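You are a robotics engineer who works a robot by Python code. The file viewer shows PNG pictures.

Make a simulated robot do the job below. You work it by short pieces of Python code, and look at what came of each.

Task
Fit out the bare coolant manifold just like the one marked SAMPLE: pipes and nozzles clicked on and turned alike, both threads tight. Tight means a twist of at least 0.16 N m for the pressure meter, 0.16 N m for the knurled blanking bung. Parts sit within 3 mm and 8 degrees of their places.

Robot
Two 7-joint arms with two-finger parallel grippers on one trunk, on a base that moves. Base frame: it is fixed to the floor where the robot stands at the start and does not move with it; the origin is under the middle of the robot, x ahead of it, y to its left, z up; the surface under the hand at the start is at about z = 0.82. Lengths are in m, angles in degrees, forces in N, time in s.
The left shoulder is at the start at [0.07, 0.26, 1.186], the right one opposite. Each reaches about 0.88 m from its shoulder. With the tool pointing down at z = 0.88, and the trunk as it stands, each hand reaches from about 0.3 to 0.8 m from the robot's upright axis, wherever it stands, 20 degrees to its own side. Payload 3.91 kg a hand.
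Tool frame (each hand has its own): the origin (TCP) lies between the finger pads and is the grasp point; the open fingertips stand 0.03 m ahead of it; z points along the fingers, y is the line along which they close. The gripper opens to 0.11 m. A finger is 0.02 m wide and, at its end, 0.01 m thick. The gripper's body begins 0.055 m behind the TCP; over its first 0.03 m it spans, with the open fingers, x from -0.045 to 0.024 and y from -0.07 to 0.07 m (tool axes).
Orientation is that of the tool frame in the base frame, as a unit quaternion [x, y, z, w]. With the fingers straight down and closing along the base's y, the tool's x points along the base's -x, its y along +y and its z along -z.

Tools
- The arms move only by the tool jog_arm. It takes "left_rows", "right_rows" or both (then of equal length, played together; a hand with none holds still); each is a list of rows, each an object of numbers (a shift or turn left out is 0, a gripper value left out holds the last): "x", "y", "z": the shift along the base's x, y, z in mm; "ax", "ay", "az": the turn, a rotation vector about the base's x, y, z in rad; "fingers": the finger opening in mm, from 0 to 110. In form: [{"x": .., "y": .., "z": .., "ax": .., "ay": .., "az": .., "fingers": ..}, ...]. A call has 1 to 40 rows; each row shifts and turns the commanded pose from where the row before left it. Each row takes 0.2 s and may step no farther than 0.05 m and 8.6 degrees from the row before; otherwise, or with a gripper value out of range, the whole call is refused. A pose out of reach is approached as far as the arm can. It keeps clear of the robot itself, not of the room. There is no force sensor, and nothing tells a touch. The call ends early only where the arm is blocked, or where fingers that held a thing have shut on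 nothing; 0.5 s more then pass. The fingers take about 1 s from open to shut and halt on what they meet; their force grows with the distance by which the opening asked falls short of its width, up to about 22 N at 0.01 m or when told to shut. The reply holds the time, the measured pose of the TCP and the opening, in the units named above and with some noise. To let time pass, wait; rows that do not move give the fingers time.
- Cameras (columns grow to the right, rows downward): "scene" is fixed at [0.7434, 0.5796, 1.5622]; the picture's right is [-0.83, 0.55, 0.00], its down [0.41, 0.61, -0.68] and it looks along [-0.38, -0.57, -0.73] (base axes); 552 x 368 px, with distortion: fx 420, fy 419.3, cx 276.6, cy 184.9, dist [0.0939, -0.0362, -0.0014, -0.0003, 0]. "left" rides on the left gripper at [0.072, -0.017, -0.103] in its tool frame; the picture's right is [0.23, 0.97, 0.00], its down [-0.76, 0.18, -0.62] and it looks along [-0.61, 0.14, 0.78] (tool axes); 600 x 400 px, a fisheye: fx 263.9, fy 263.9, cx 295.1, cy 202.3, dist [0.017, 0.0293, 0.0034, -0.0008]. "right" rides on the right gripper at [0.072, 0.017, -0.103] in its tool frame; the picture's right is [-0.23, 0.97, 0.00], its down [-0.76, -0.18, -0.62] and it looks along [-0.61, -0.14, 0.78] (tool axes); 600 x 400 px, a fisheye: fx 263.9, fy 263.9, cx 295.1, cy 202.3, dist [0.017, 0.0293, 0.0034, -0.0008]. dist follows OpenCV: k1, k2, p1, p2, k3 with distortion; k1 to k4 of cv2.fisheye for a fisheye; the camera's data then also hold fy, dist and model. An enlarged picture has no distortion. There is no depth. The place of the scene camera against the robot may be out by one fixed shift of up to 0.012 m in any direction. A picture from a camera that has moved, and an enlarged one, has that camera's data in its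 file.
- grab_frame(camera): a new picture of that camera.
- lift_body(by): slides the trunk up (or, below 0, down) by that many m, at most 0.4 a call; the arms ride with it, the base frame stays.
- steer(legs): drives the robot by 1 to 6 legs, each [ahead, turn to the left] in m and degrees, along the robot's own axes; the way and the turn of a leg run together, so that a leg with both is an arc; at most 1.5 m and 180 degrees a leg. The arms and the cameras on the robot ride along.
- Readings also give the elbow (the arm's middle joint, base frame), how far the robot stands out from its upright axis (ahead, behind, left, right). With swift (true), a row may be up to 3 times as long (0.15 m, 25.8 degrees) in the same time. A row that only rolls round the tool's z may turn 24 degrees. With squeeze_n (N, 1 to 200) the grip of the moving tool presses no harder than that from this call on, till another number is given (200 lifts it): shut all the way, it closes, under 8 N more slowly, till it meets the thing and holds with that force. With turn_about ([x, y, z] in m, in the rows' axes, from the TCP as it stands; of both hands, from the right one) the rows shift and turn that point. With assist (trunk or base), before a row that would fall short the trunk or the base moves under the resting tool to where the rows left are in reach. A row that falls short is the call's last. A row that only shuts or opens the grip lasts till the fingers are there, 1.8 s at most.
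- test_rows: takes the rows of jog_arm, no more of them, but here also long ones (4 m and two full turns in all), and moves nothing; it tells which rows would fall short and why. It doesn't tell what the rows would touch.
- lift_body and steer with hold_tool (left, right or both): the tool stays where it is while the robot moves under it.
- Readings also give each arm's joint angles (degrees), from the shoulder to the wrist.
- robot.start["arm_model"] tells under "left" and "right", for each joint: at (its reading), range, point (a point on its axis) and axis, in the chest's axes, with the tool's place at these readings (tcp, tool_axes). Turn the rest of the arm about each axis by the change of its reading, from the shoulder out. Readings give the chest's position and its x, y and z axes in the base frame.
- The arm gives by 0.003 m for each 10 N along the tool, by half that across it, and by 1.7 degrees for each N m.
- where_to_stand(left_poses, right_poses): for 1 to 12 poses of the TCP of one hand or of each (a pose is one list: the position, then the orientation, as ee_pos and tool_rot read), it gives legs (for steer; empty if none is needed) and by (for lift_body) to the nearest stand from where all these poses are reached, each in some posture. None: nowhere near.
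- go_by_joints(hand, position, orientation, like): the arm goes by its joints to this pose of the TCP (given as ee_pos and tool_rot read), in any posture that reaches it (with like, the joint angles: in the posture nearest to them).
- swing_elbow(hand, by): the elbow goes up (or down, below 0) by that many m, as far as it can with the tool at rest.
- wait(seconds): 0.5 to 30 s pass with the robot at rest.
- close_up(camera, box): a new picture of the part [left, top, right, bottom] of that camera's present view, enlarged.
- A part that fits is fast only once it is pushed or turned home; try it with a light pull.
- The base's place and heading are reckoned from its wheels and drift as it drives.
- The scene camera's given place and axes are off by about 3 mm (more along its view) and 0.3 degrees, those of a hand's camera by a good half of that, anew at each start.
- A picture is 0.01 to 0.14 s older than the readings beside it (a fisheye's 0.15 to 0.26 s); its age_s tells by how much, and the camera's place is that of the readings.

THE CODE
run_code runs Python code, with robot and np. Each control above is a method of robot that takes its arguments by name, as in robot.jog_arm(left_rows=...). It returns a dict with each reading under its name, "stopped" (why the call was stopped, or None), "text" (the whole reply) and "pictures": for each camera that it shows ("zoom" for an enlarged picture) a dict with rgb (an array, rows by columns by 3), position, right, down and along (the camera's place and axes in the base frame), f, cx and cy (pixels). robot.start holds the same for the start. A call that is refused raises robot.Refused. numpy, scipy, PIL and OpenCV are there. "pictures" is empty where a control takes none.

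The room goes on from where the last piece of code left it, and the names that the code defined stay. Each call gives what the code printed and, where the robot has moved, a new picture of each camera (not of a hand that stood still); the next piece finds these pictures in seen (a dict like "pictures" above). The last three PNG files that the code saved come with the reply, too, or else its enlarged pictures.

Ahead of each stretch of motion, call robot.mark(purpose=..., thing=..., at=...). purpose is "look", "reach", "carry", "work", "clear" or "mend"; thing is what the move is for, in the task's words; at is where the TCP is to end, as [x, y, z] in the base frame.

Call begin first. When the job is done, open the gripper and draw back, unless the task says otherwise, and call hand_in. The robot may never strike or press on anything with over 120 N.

Request:
begin()

```text
The code runs in /workdir/runs/start0.
clock: 0.0
left_ee_pos: [0.3738, 0.1035, 1.1294]
left_tool_rot: [-0.001, 1.0, 0.0, 0.001]
left_gripper_width: 0.1101
left_joint angles: [122.5, 18.1, -83.8, 126.0, -83.6, 34.3, -158.4]
left_elbow: [0.3787, 0.3491, 1.3849]
right_ee_pos: [0.537, -0.3181, 1.0744]
right_tool_rot: [0.0, 1.0, 0.0, 0.001]
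right_gripper_width: 0.1101
right_joint angles: [122.1, 37.3, -114.1, 96.6, -83.6, 24.4, 145.2]
right_elbow: [0.3469, -0.4679, 1.3439]
trunk travel left (down, up): [-0.696, 0.244]
robot x, y, heading: [0.0011, -0.0015, 0.0]
stands out: [0.589, 0.284, 0.415, 0.547]
chest position: [0.0014, -0.0005, 1.1866]
chest axes: [[1.0, 0.0, -0.0002], [0.0, 1.0, 0.0001], [0.0002, -0.0001, 1.0]]
at 0 s; pictures: scene, right, left
```

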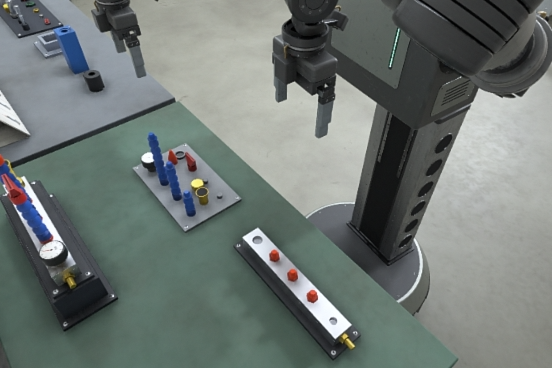

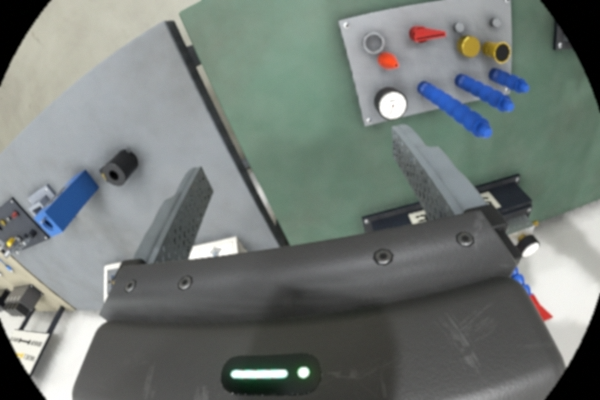

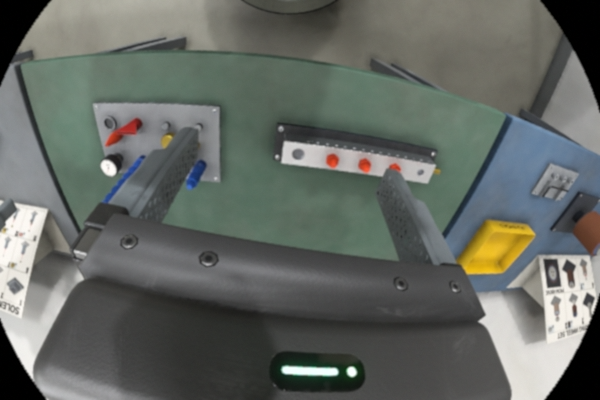

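```python
import cv2, json
from PIL import Image
print(robot.start.keys())
print(robot.start['arm_model'])
def save(p,name):
    Image.fromarray(p['rgb']).save(name)
z1=robot.close_up(camera='scene',box=[0,140,150,340])['pictures']['zoom']
z2=robot.close_up(camera='scene',box=[125,125,250,235])['pictures']['zoom']
z3=robot.close_up(camera='scene',box=[225,220,375,365])['pictures']['zoom']
for z in (z1,z2,z3): print({k:(v if k!='rgb' else v.shape) for k,v in z.items()})
```

```text
dict_keys(['stopped', 'text', 'clock', 'left_ee_pos', 'left_tool_rot', 'left_gripper_width', 'left_joint angles', 'left_elbow', 'right_ee_pos', 'right_tool_rot', 'right_gripper_width', 'right_joint angles', 'right_elbow', 'trunk travel left (down, up)', 'robot x, y, heading', 'stands out', 'chest position', 'chest axes', 'pictures', 'arm_model'])
{'left': {'at': [122.45, 18.1, -83.8, 125.96, -83.65, 34.29, -158.41], 'range': [[-66.0, 170.0], [-23.0, 147.0], [-147.0, 147.0], [2.0, 144.0], [-84.0, 84.0], [-115.0, 115.0], [-172.0, 172.0]], 'point': [[0.0698, 0.1879, 0.0001], [0.0698, 0.2603, 0.0001], [0.1608, 0.2955, 0.058], [0.3795, 0.3485, 0.2011], [0.3321, 0.1193, 0.1973], [0.3728, 0.1032, 0.1333], [0.3728, 0.1033, 0.0783]], 'axis': [[0.0, -1.0, 0.0001], [-0.5368, 0.0001, 0.8437], [-0.802, -0.3107, -0.5102], [0.5619, -0.1027, -0.8208], [-0.7681, 0.3034, -0.5638], [0.3672, 0.9301, 0.0003], [-0.0006, -0.0001, 1.0]], 'slides': [False, False, False, False, False, False, False], 'tcp': [0.3729, 0.1033, -0.0567], 'tool_axes': [[-1.0, -0.0008, -0.0006], [-0.0008, 1.0, 0.0001], [0.0006, 0.0001, -1.0]]}, 'right': {'at': [122.12, 37.34, -114.12, 96.57, -83.65, 24.42, 145.23], 'range': [[-66.0, 170.0], [-23.0, 147.0], [-147.0, 147.0], [2.0, 144.0], [-84.0, 84.0], [-115.0, 115.0], [-172.0, 172.0]], 'point':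 [[0.0698, -0.1877, 0.0001], [0.0698, -0.26, 0.0001], [0.1462, -0.3289, 0.0481], [0.3458, -0.4671, 0.1585], [0.5093, -0.2998, 0.1482], [0.5357, -0.318, 0.0777], [0.5358, -0.318, 0.0227]], 'axis': [[0.0, -1.0, 0.0001], [0.5319, -0.0001, -0.8468], [0.6733, -0.6065, 0.4229], [-0.2756, 0.3249, 0.9047], [0.7474, -0.5195, 0.4142], [0.5704, 0.8214, 0.001], [0.0013, 0.0003, -1.0]], 'slides': [False, False, False, False, False, False, False], 'tcp': [0.536, -0.318, -0.1123], 'tool_axes': [[-1.0, 0.0001, -0.0013], [0.0001, 1.0, 0.0003], [0.0013, 0.0003, -1.0]]}}
{'position': array([0.7434, 0.5796, 1.5622]), 'right': array([-0.8326,  0.5538,  0.    ]), 'down': array([ 0.4053,  0.6094, -0.6815]), 'along': array([-0.3774, -0.5674, -0.7319]), 'f': 792.7, 'cx': 511.3, 'cy': 83.9, 'age_s': 0.023, 'rgb': (372, 552, 3)}
{'position': array([0.7434, 0.5796, 1.5622]), 'right': array([-0.8326,  0.5538,  0.    ]), 'down': array([ 0.4053,  0.6094, -0.6815]), 'along': array([-0.3774, -0.5674, -0.7319]), 'f': 1422.8, 'cx': 574.7, 'cy': 202.5, 'age_s': 0.023, 'rgb': (372, 552, 3)}
{'position': array([0.7434, 0.5796, 1.5622]), 'right': array([-0.8326,  0.5538,  0.    ]), 'down': array([ 0.4053,  0.6094, -0.6815]), 'along': array([-0.3774, -0.5674, -0.7319]), 'f': 1094.2, 'cx': 215.5, 'cy': -91.2, 'age_s': 0.023, 'rgb': (372, 552, 3)}
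at 0 s; pictures: 002_zoom.png, 003_zoom.png, 004_zoom.png
```

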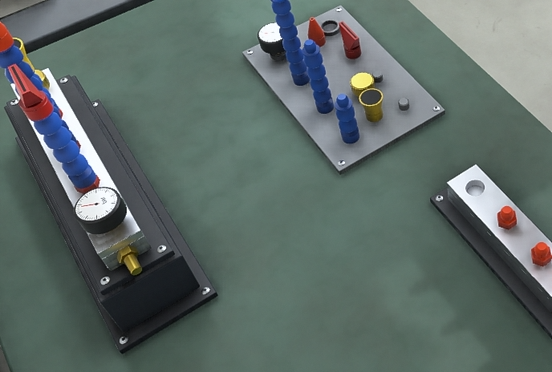

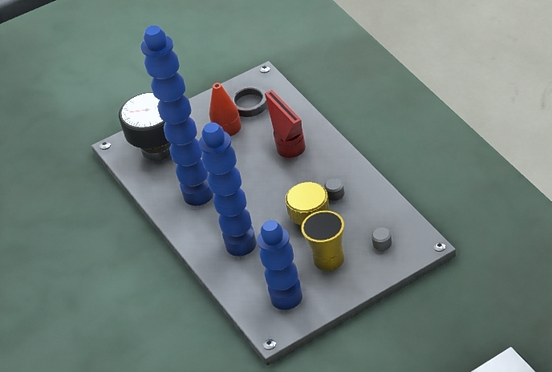

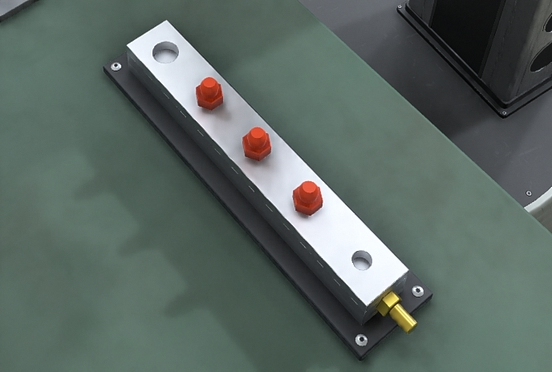

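```python
def zoom(cam,box,name=None,scale=2):
    z=robot.close_up(camera=cam,box=box)['pictures']['zoom']
    if name:
        im=cv2.resize(z['rgb'],None,fx=scale,fy=scale,interpolation=cv2.INTER_CUBIC)
        Image.fromarray(im).save(name)
    return z
S1=zoom('scene',[0,145,105,215],'a.png')
S2=zoom('scene',[0,195,120,275],'b.png')
S3=zoom('scene',[10,235,145,335],'c.png')
for z in (S1,S2,S3): print({k:(v if k!='rgb' else v.shape) for k,v in z.items()})
```

```text
{'position': array([0.7434, 0.5796, 1.5622]), 'right': array([-0.8326,  0.5538,  0.    ]), 'down': array([ 0.4053,  0.6094, -0.6815]), 'along': array([-0.3774, -0.5674, -0.7319]), 'f': 2265.8, 'cx': 1454.1, 'cy': 211.6, 'age_s': 0.023, 'rgb': (372, 552, 3)}
{'position': array([0.7434, 0.5796, 1.5622]), 'right': array([-0.8326,  0.5538,  0.    ]), 'down': array([ 0.4053,  0.6094, -0.6815]), 'along': array([-0.3774, -0.5674, -0.7319]), 'f': 1978.9, 'cx': 1270.2, 'cy': -47.3, 'age_s': 0.023, 'rgb': (372, 552, 3)}
{'position': array([0.7434, 0.5796, 1.5622]), 'right': array([-0.8326,  0.5538,  0.    ]), 'down': array([ 0.4053,  0.6094, -0.6815]), 'along': array([-0.3774, -0.5674, -0.7319]), 'f': 1580.3, 'cx': 1005.4, 'cy': -184.2, 'age_s': 0.023, 'rgb': (372, 552, 3)}
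at 0 s; pictures: a.png, b.png, c.png
```

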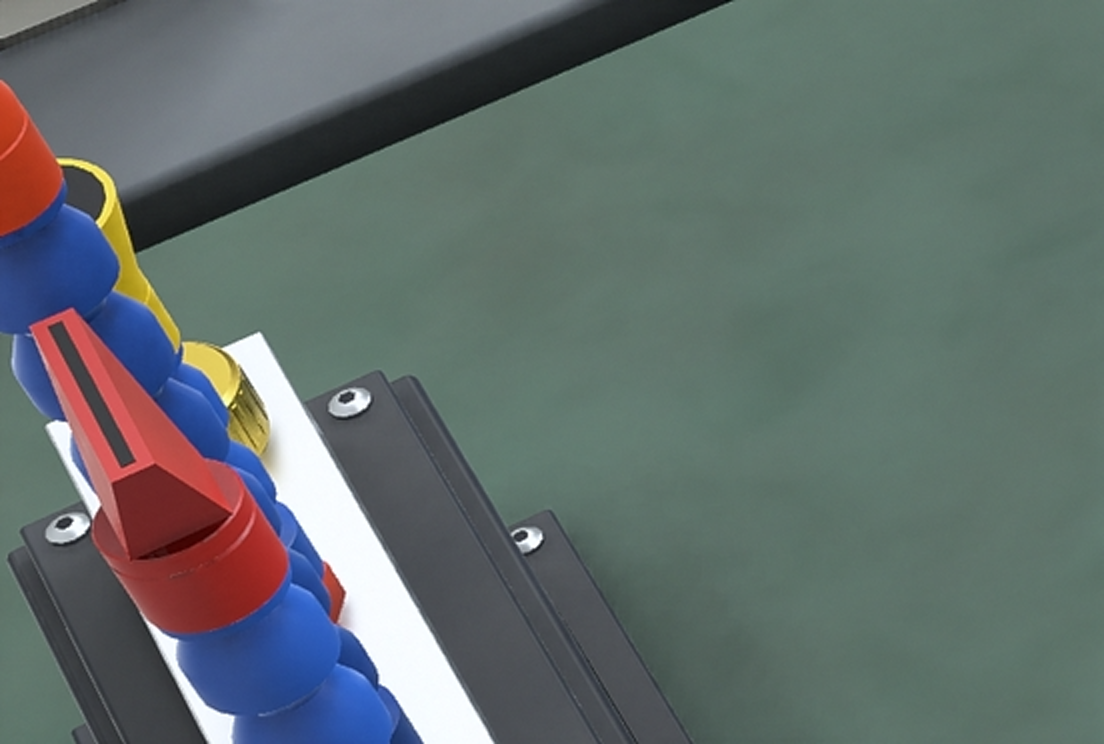

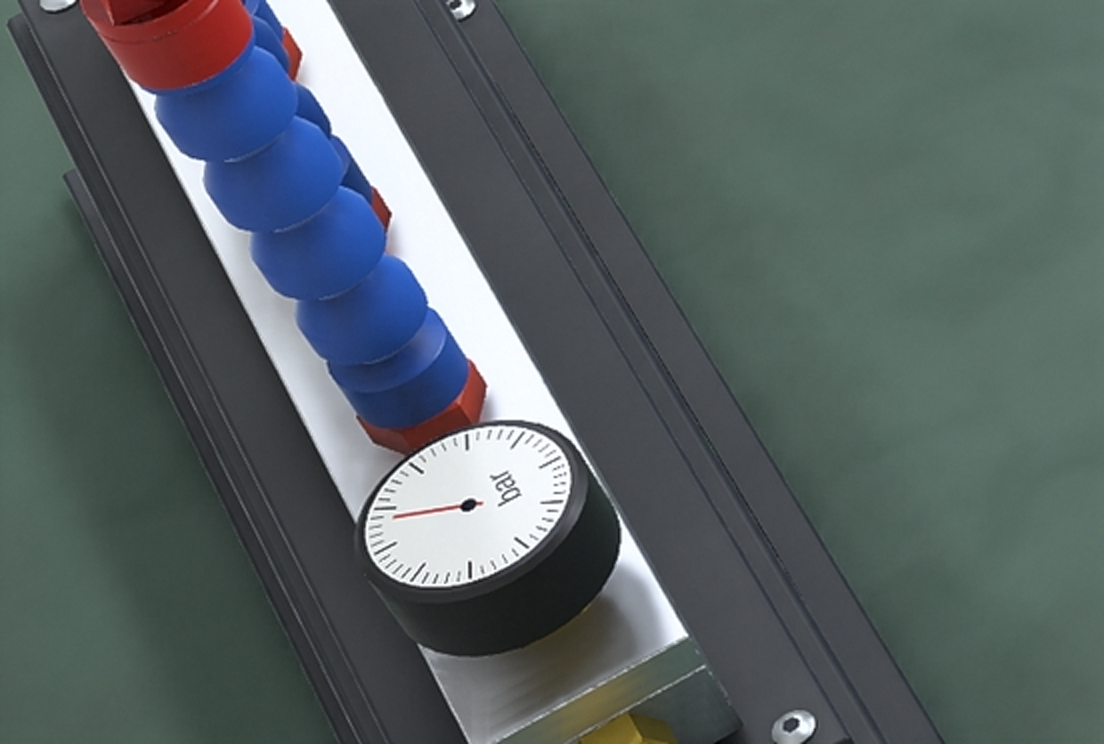

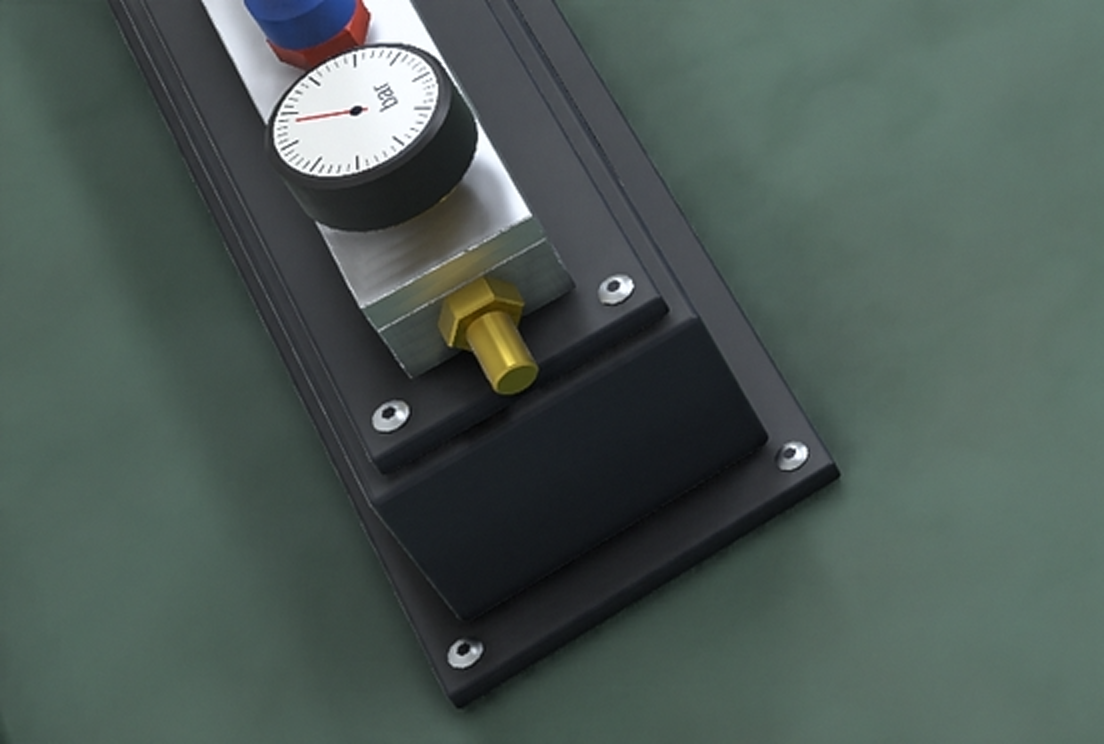

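```python
R1=zoom('right',[335,0,545,140],'a.png')
R2=zoom('right',[420,170,600,330],'b.png')
L1=zoom('left',[270,100,450,220],'c.png')
for z in (R1,R2,L1): print({k:(v if k!='rgb' else v.shape) for k,v in z.items()})
```

```text
{'position': array([ 0.4619, -0.3013,  1.1768]), 'right': array([0.2273, 0.9738, 0.0013]), 'down': array([ 0.7611, -0.1786,  0.6235]), 'along': array([ 0.6074, -0.1408, -0.7818]), 'f': 301.6, 'cx': -46.9, 'cy': 646.5, 'age_s': 0.223, 'rgb': (600, 600, 3)}
{'position': array([ 0.4619, -0.3013,  1.1768]), 'right': array([0.2273, 0.9738, 0.0013]), 'down': array([ 0.7611, -0.1786,  0.6235]), 'along': array([ 0.6074, -0.1408, -0.7818]), 'f': 255.7, 'cx': 51.5, 'cy': 51.5, 'age_s': 0.223, 'rgb': (600, 600, 3)}
{'position': array([0.3003, 0.0851, 1.2326]), 'right': array([-0.2264,  0.9741, -0.001 ]), 'down': array([0.7617, 0.1778, 0.6231]), 'along': array([ 0.6071,  0.1403, -0.7822]), 'f': 756.5, 'cx': 75.7, 'cy': 444.4, 'age_s': 0.155, 'rgb': (600, 600, 3)}
at 0 s; pictures: a.png, b.png, c.png
```

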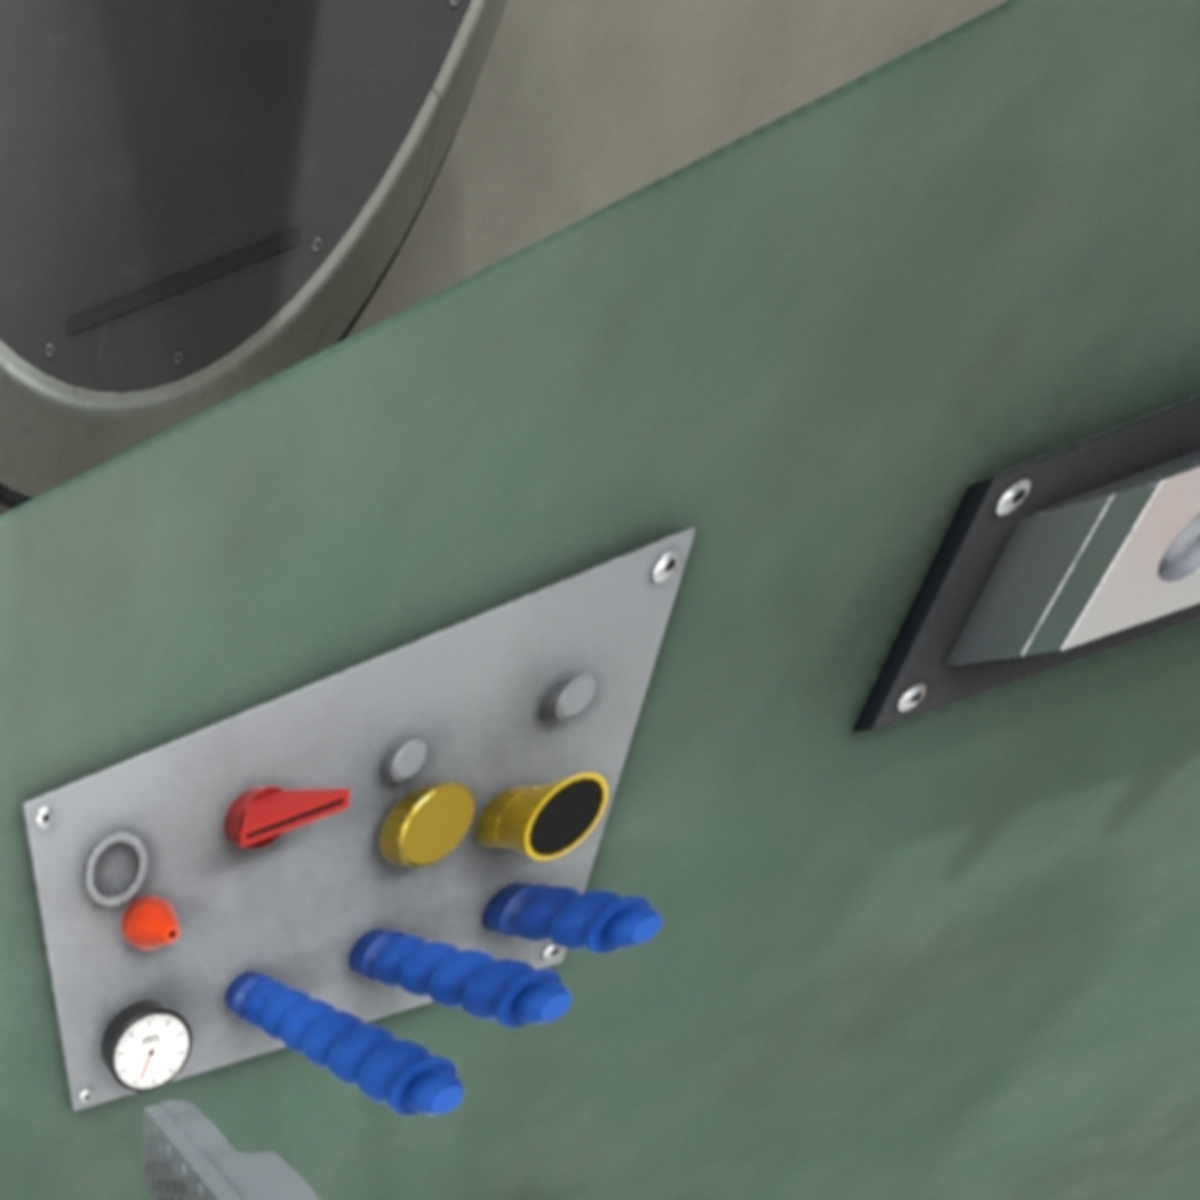

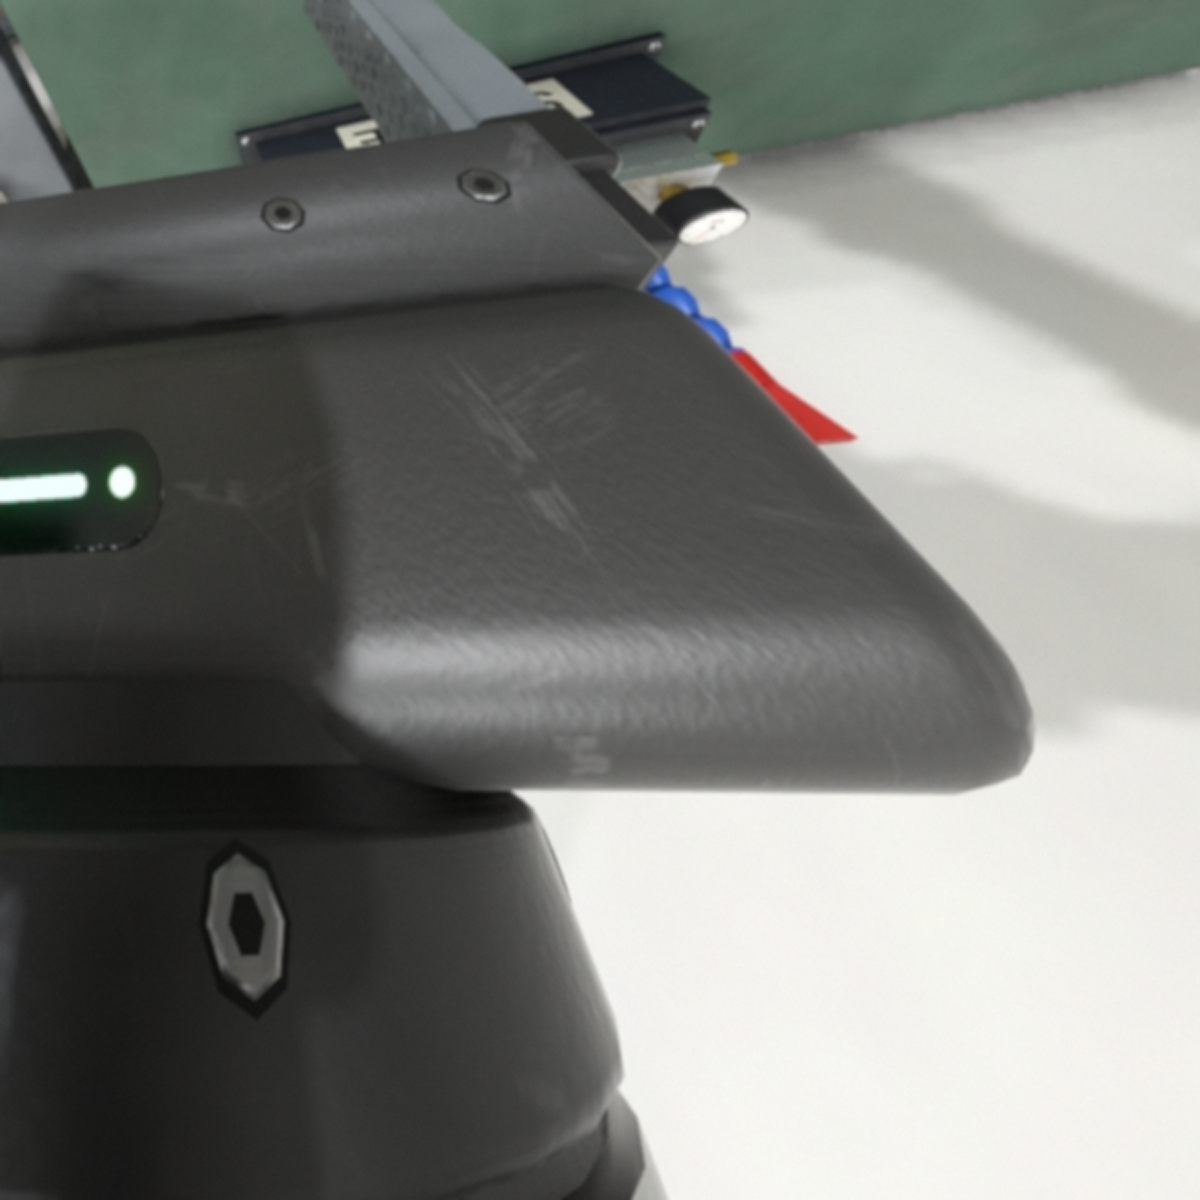

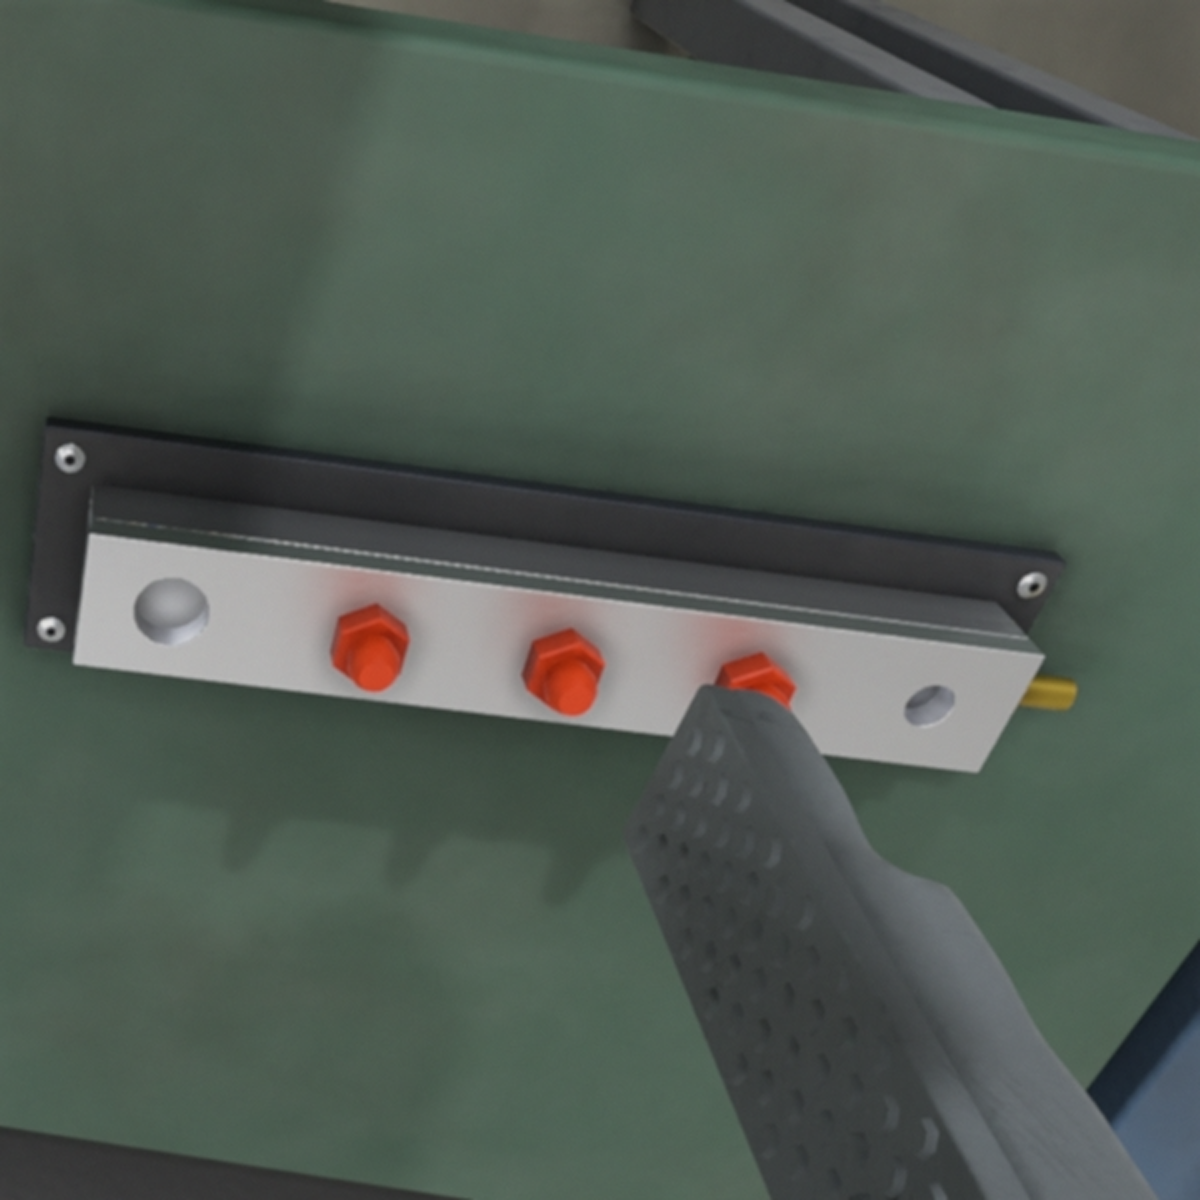

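```python
from scipy.spatial.transform import Rotation as Rot
from scipy.optimize import least_squares
np.set_printoptions(precision=4,suppress=True,linewidth=160)
def axes(p):
    M=np.array([p['right'],p['down'],p['along']],float).T
    U,_,Vt=np.linalg.svd(M); return U@Vt
def ray(p,u,v):
    d=axes(p)@np.array([(u-p['cx'])/p['f'],(v-p['cy'])/p['f'],1.0])
    return np.array(p['position'],float),d/np.linalg.norm(d)
def proj(p,X):
    c=(np.array(X,float)-p['position'])@axes(p)
    return np.stack([p['cx']+p['f']*c[...,0]/c[...,2],p['cy']+p['f']*c[...,1]/c[...,2]],-1)
def onz(p,u,v,z):
    o,d=ray(p,u,v); return o+d*(z-o[2])/d[2]
def tri(rs):
    A=np.zeros((3,3));b=np.zeros(3)
    for o,d in rs:
        P=np.eye(3)-np.outer(d,d);A+=P;b+=P@o
    X=np.linalg.solve(A,b)
    return X,[round(1000*float(np.linalg.norm(np.cross(X-o,d))),2) for o,d in rs]
def rawproj(cam,p,X):
    c=(np.array(X,float)-p['position'])@axes(p)
    if cam=='scene':
        x,y=c[0]/c[2],c[1]/c[2];r2=x*x+y*y
        k1,k2,p1,p2=0.0939,-0.0362,-0.0014,-0.0003
        s=1+k1*r2+k2*r2*r2
        return np.array([276.6+420*(x*s+2*p1*x*y+p2*(r2+2*x*x)),184.9+419.3*(y*s+p1*(r2+2*y*y)+2*p2*x*y)])
    r=np.hypot(c[0],c[1]);th=np.arctan2(r,c[2])
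    td=th*(1+0.017*th**2+0.0293*th**4+0.0034*th**6-0.0008*th**8)
    return np.array([295.1+263.9*td*c[0]/r,202.3+263.9*td*c[1]/r])
def zat(cam,X,half,name=None,scale=2,p=None):
    if p is None: p=robot.grab_frame(camera=cam)['pictures'][cam]
    u,v=rawproj(cam,p,X)
    W,H=(552,368) if cam=='scene' else (600,400)
    hx=half*1.5 if cam=='scene' else half
    box=[max(0,u-hx),max(0,v-half),min(W,u+hx),min(H,v+half)]
    return zoom(cam,[int(round(b)) for b in box],name,scale)
print({k:(v if k!='rgb' else v.shape) for k,v in robot.start['pictures']['left'].items()})
La=zoom('left',[272,115,352,185],'a.png')
Lb=zoom('left',[365,135,445,200],'b.png')
Lc=zoom('left',[90,95,225,205],'c.png')
for z in (La,Lb,Lc): print({k:(v if k!='rgb' else v.shape) for k,v in z.items()})
```

```text
{'position': array([0.3003, 0.0851, 1.2326]), 'right': array([-0.2264,  0.9741, -0.001 ]), 'down': array([0.7617, 0.1778, 0.6231]), 'along': array([ 0.6071,  0.1403, -0.7822]), 'f': 263.9, 'cx': 295.1, 'cy': 202.3, 'fy': 263.9, 'dist': array([ 0.017 ,  0.0293,  0.0034, -0.0008]), 'model': 'fisheye', 'age_s': 0.155, 'rgb': (400, 600, 3)}
{'position': array([0.3003, 0.0851, 1.2326]), 'right': array([-0.2264,  0.9741, -0.001 ]), 'down': array([0.7617, 0.1778, 0.6231]), 'along': array([ 0.6071,  0.1403, -0.7822]), 'f': 1886.9, 'cx': 171.6, 'cy': 690.1, 'age_s': 0.155, 'rgb': (600, 600, 3)}
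{'position': array([0.3003, 0.0851, 1.2326]), 'right': array([-0.2264,  0.9741, -0.001 ]), 'down': array([0.7617, 0.1778, 0.6231]), 'along': array([ 0.6071,  0.1403, -0.7822]), 'f': 1600.7, 'cx': -433.7, 'cy': 538.8, 'age_s': 0.155, 'rgb': (600, 600, 3)}
{'position': array([0.3003, 0.0851, 1.2326]), 'right': array([-0.2264,  0.9741, -0.001 ]), 'down': array([0.7617, 0.1778, 0.6231]), 'along': array([ 0.6071,  0.1403, -0.7822]), 'f': 808.3, 'cx': 819.5, 'cy': 509.2, 'age_s': 0.155, 'rgb': (600, 600, 3)}
at 0 s; pictures: a.png, b.png, c.png
```

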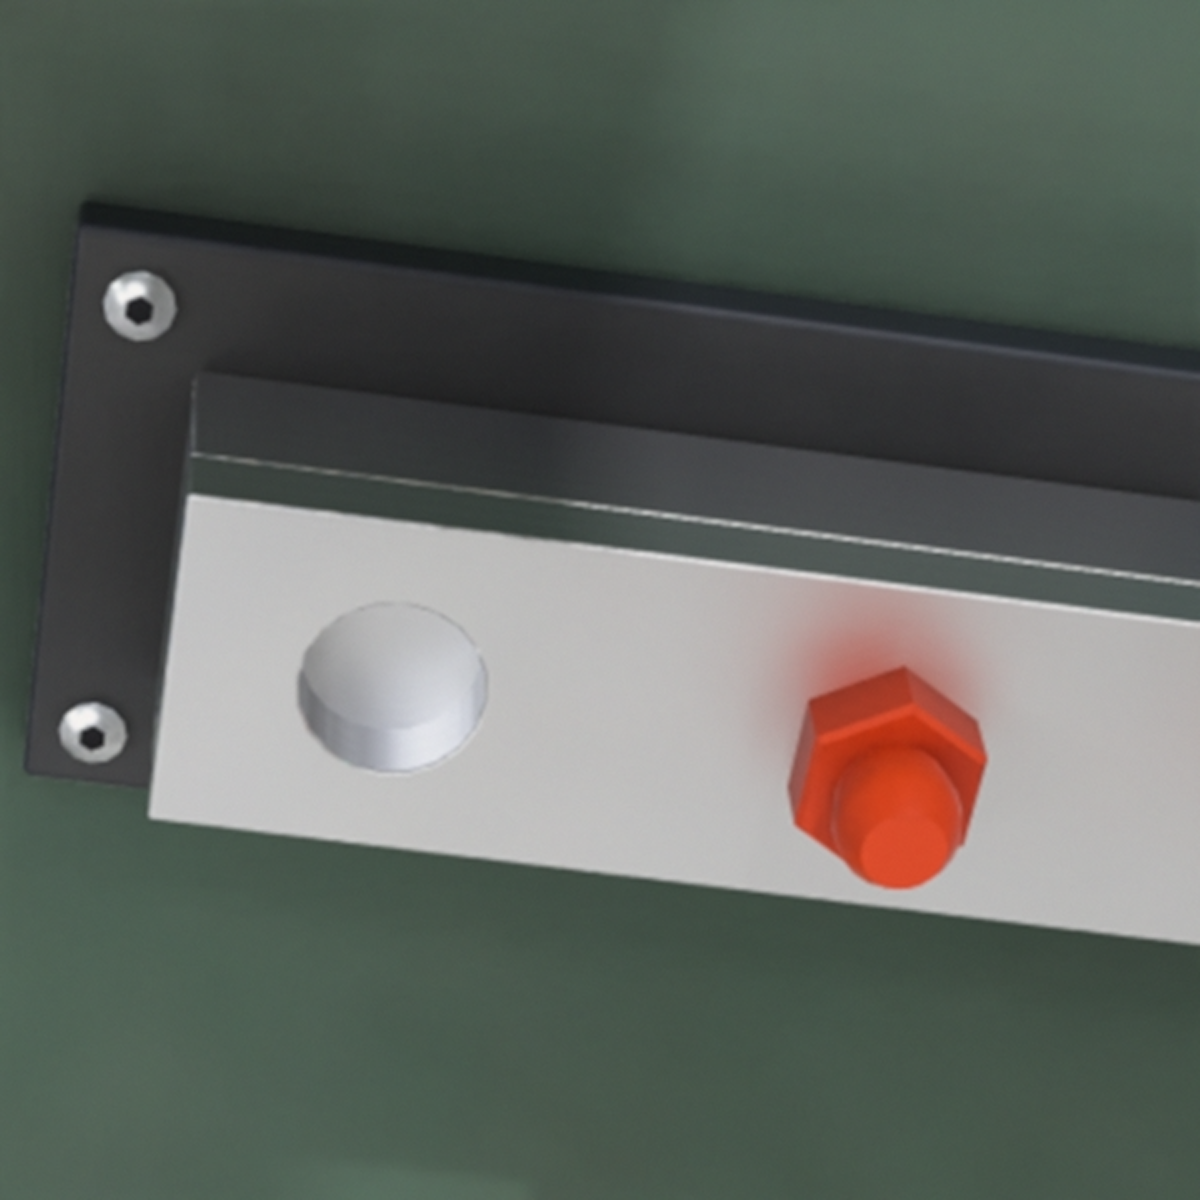

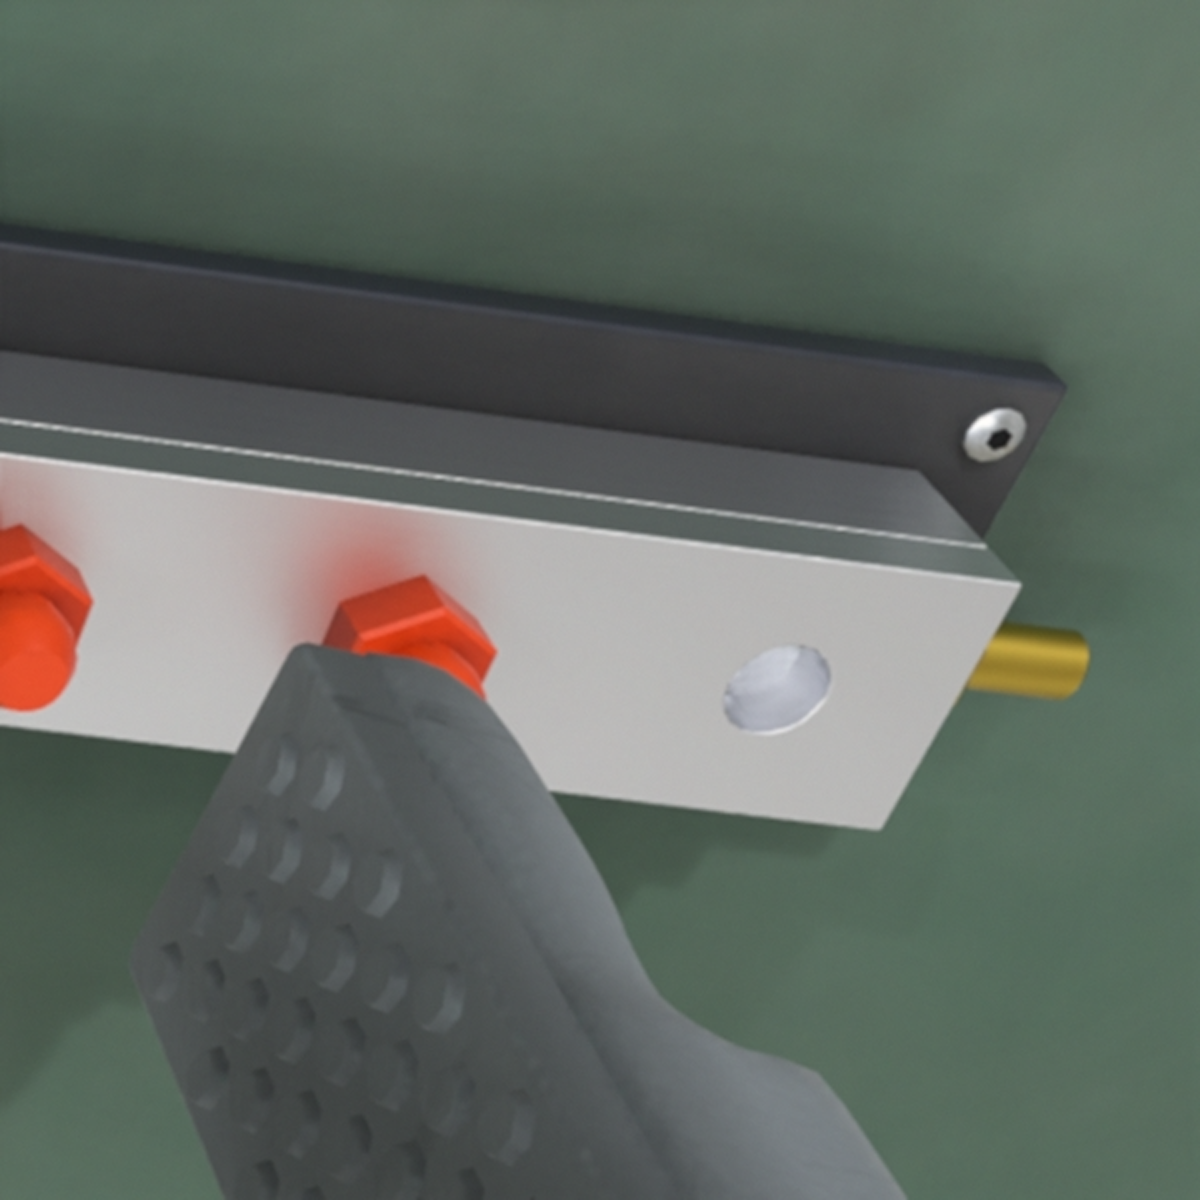

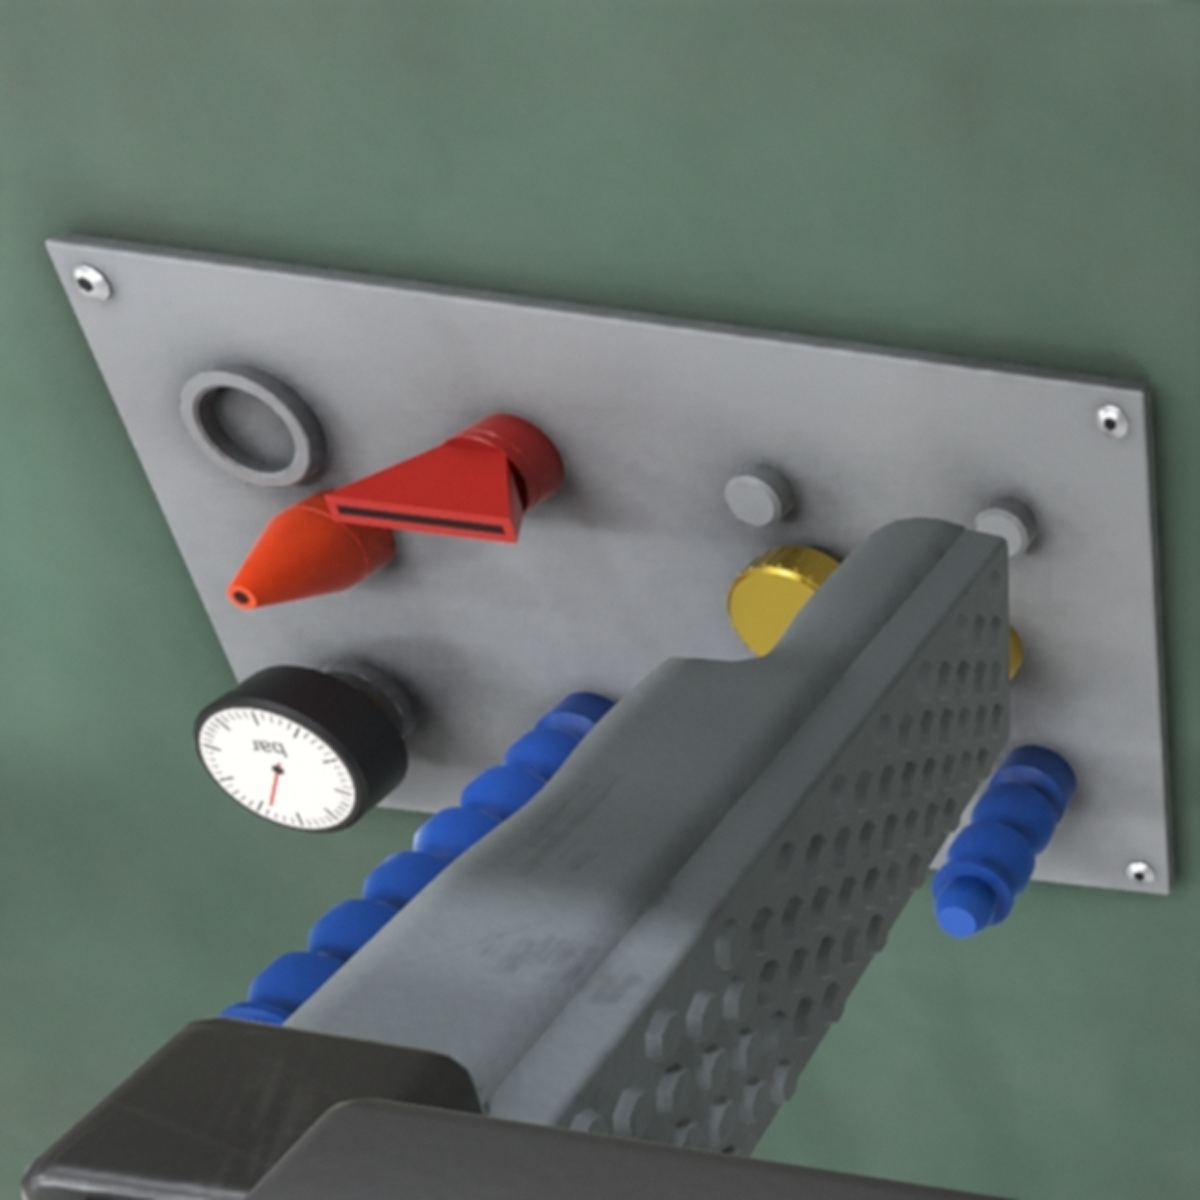

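```python
Ra=zoom('right',[340,15,440,125],'a.png')
Rb=zoom('right',[435,10,535,140],'b.png')
Sa=zoom('scene',[130,128,235,198],'c.png')
for z in (Ra,Rb,Sa): print({k:(v if k!='rgb' else v.shape) for k,v in z.items()})
```

```text
{'position': array([ 0.4619, -0.3013,  1.1768]), 'right': array([0.2273, 0.9738, 0.0013]), 'down': array([ 0.7611, -0.1786,  0.6235]), 'along': array([ 0.6074, -0.1408, -0.7818]), 'f': 945.5, 'cx': -126.9, 'cy': 887.3, 'age_s': 0.223, 'rgb': (600, 600, 3)}
{'position': array([ 0.4619, -0.3013,  1.1768]), 'right': array([0.2273, 0.9738, 0.0013]), 'down': array([ 0.7611, -0.1786,  0.6235]), 'along': array([ 0.6074, -0.1408, -0.7818]), 'f': 636.1, 'cx': -367.5, 'cy': 767.7, 'age_s': 0.223, 'rgb': (600, 600, 3)}
{'position': array([0.7434, 0.5796, 1.5622]), 'right': array([-0.8326,  0.5538,  0.    ]), 'down': array([ 0.4053,  0.6094, -0.6815]), 'along': array([-0.3774, -0.5674, -0.7319]), 'f': 2235.3, 'cx': 772.1, 'cy': 302.1, 'age_s': 0.023, 'rgb': (372, 552, 3)}
at 0 s; pictures: a.png, b.png, c.png
```

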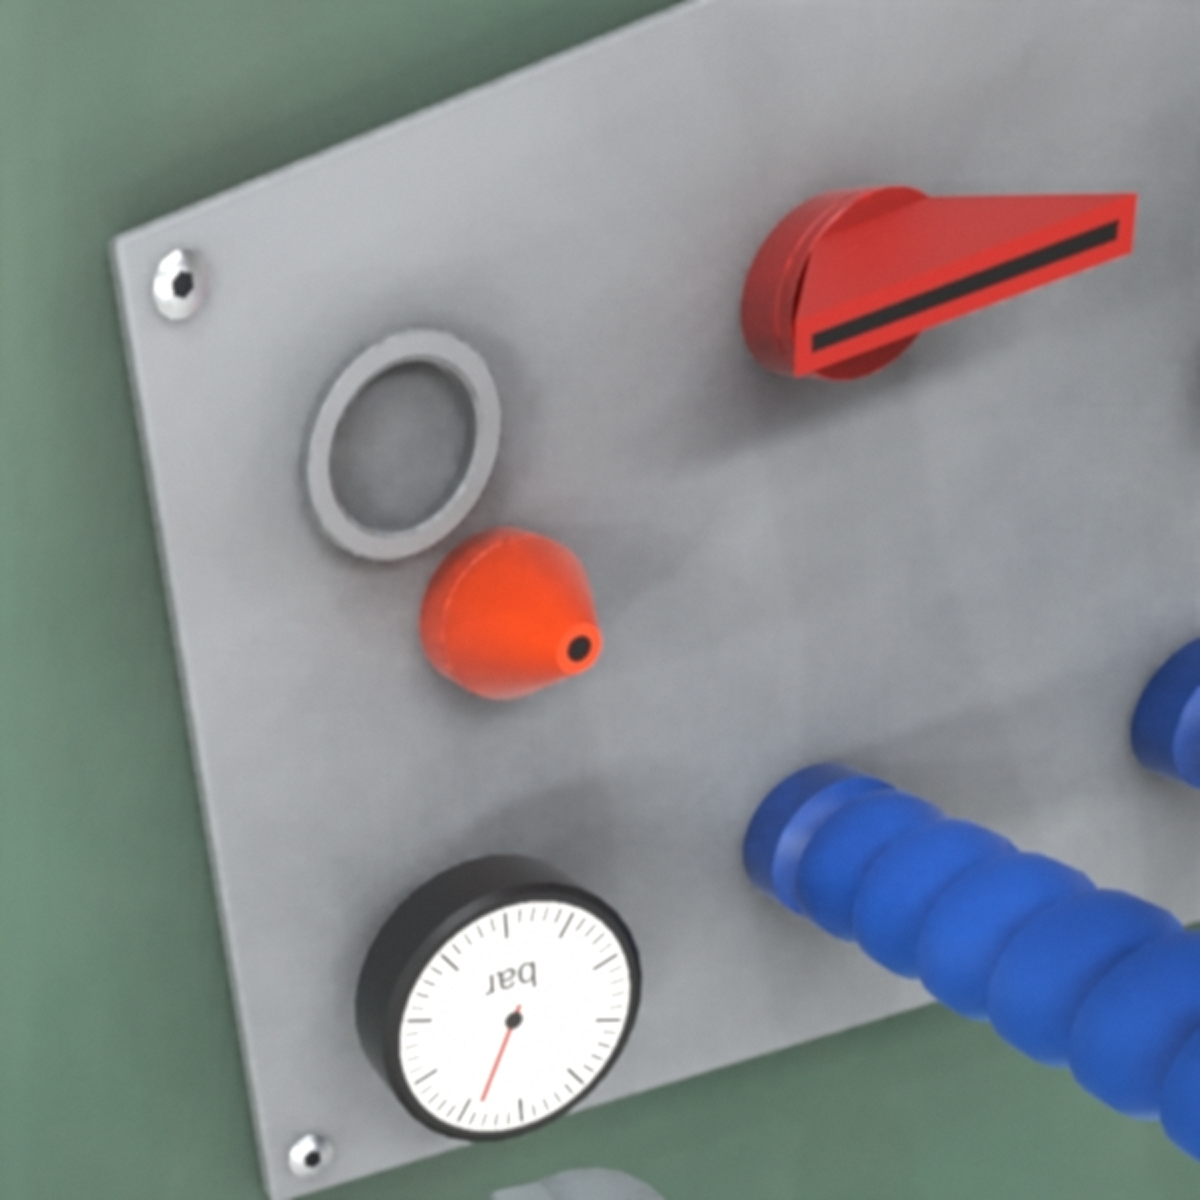

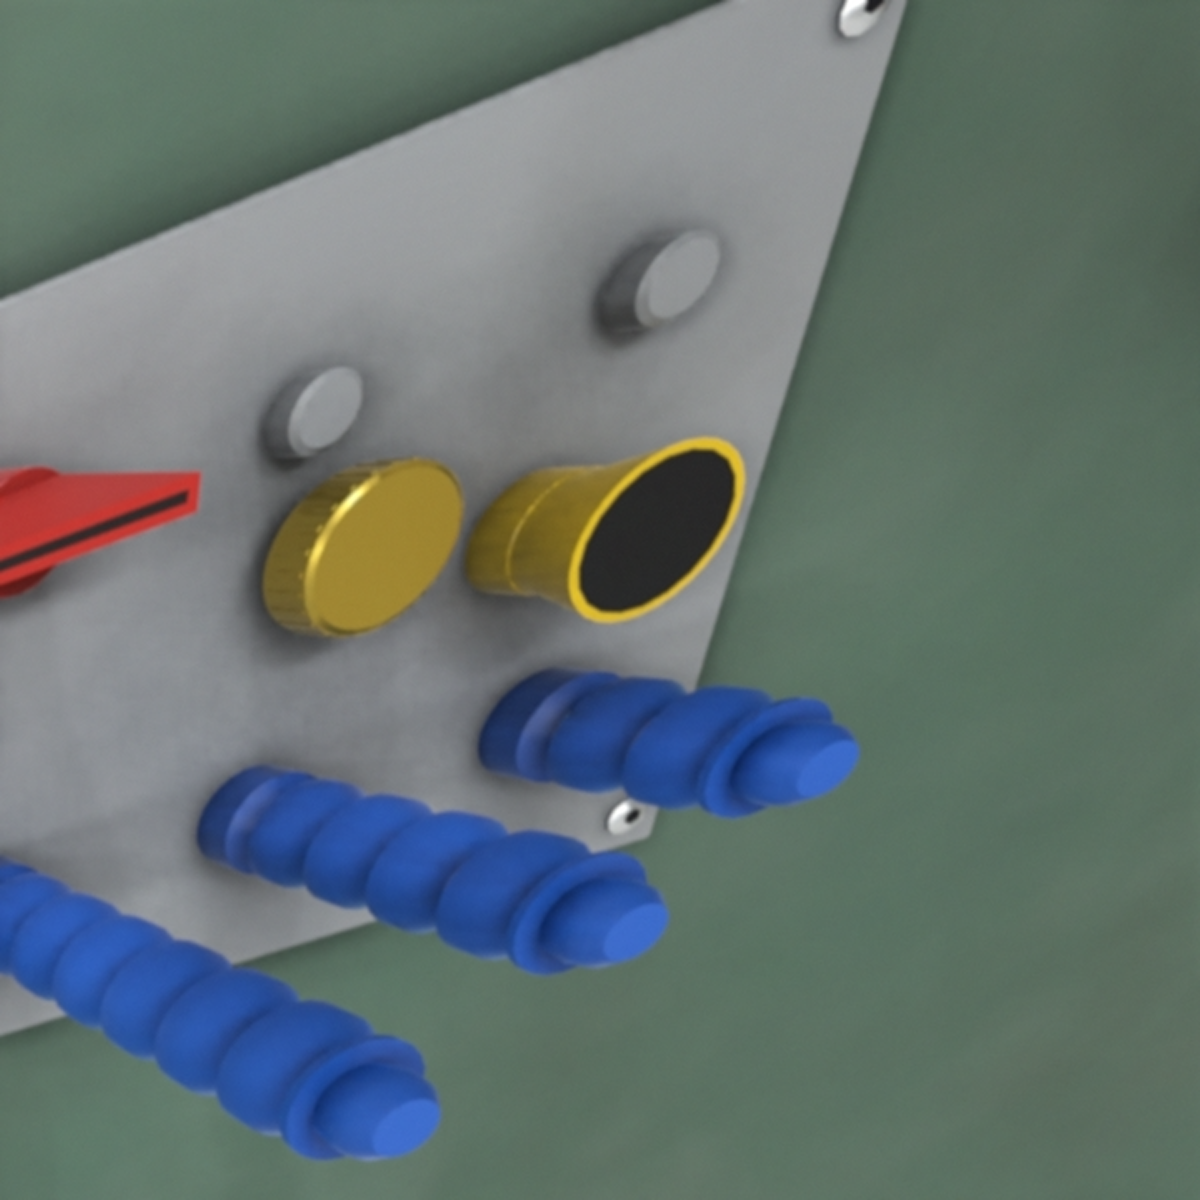

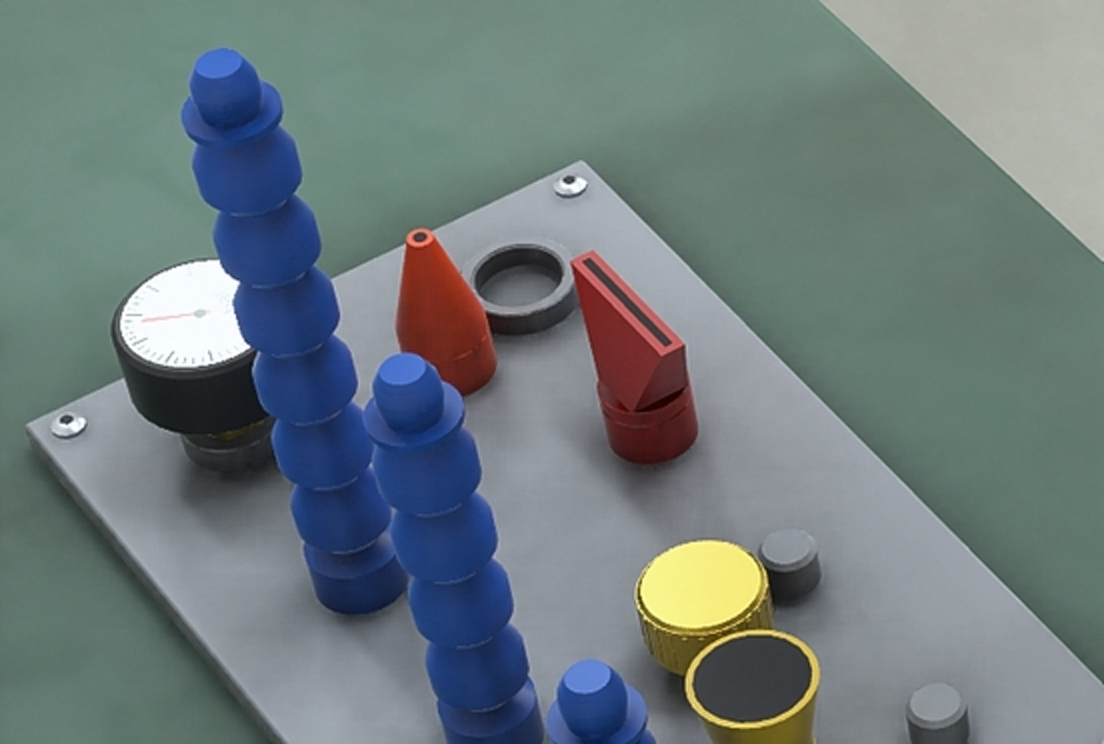

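```python
Sb=zoom('scene',[150,165,250,232],'a.png')
Sc=zoom('scene',[225,222,325,289],'b.png')
Sd=zoom('scene',[270,285,380,360],'c.png')
for z in (Sb,Sc,Sd): print({k:(v if k!='rgb' else v.shape) for k,v in z.items()})
```

```text
{'position': array([0.7434, 0.5796, 1.5622]), 'right': array([-0.8326,  0.5538,  0.    ]), 'down': array([ 0.4053,  0.6094, -0.6815]), 'along': array([-0.3774, -0.5674, -0.7319]), 'f': 2332.4, 'cx': 698.2, 'cy': 110.5, 'age_s': 0.023, 'rgb': (372, 552, 3)}
{'position': array([0.7434, 0.5796, 1.5622]), 'right': array([-0.8326,  0.5538,  0.    ]), 'down': array([ 0.4053,  0.6094, -0.6815]), 'along': array([-0.3774, -0.5674, -0.7319]), 'f': 2322.9, 'cx': 284.8, 'cy': -203.6, 'age_s': 0.023, 'rgb': (372, 552, 3)}
{'position': array([0.7434, 0.5796, 1.5622]), 'right': array([-0.8326,  0.5538,  0.    ]), 'down': array([ 0.4053,  0.6094, -0.6815]), 'along': array([-0.3774, -0.5674, -0.7319]), 'f': 2120.6, 'cx': 33.9, 'cy': -502.0, 'age_s': 0.023, 'rgb': (372, 552, 3)}
at 0 s; pictures: a.png, b.png, c.png
```

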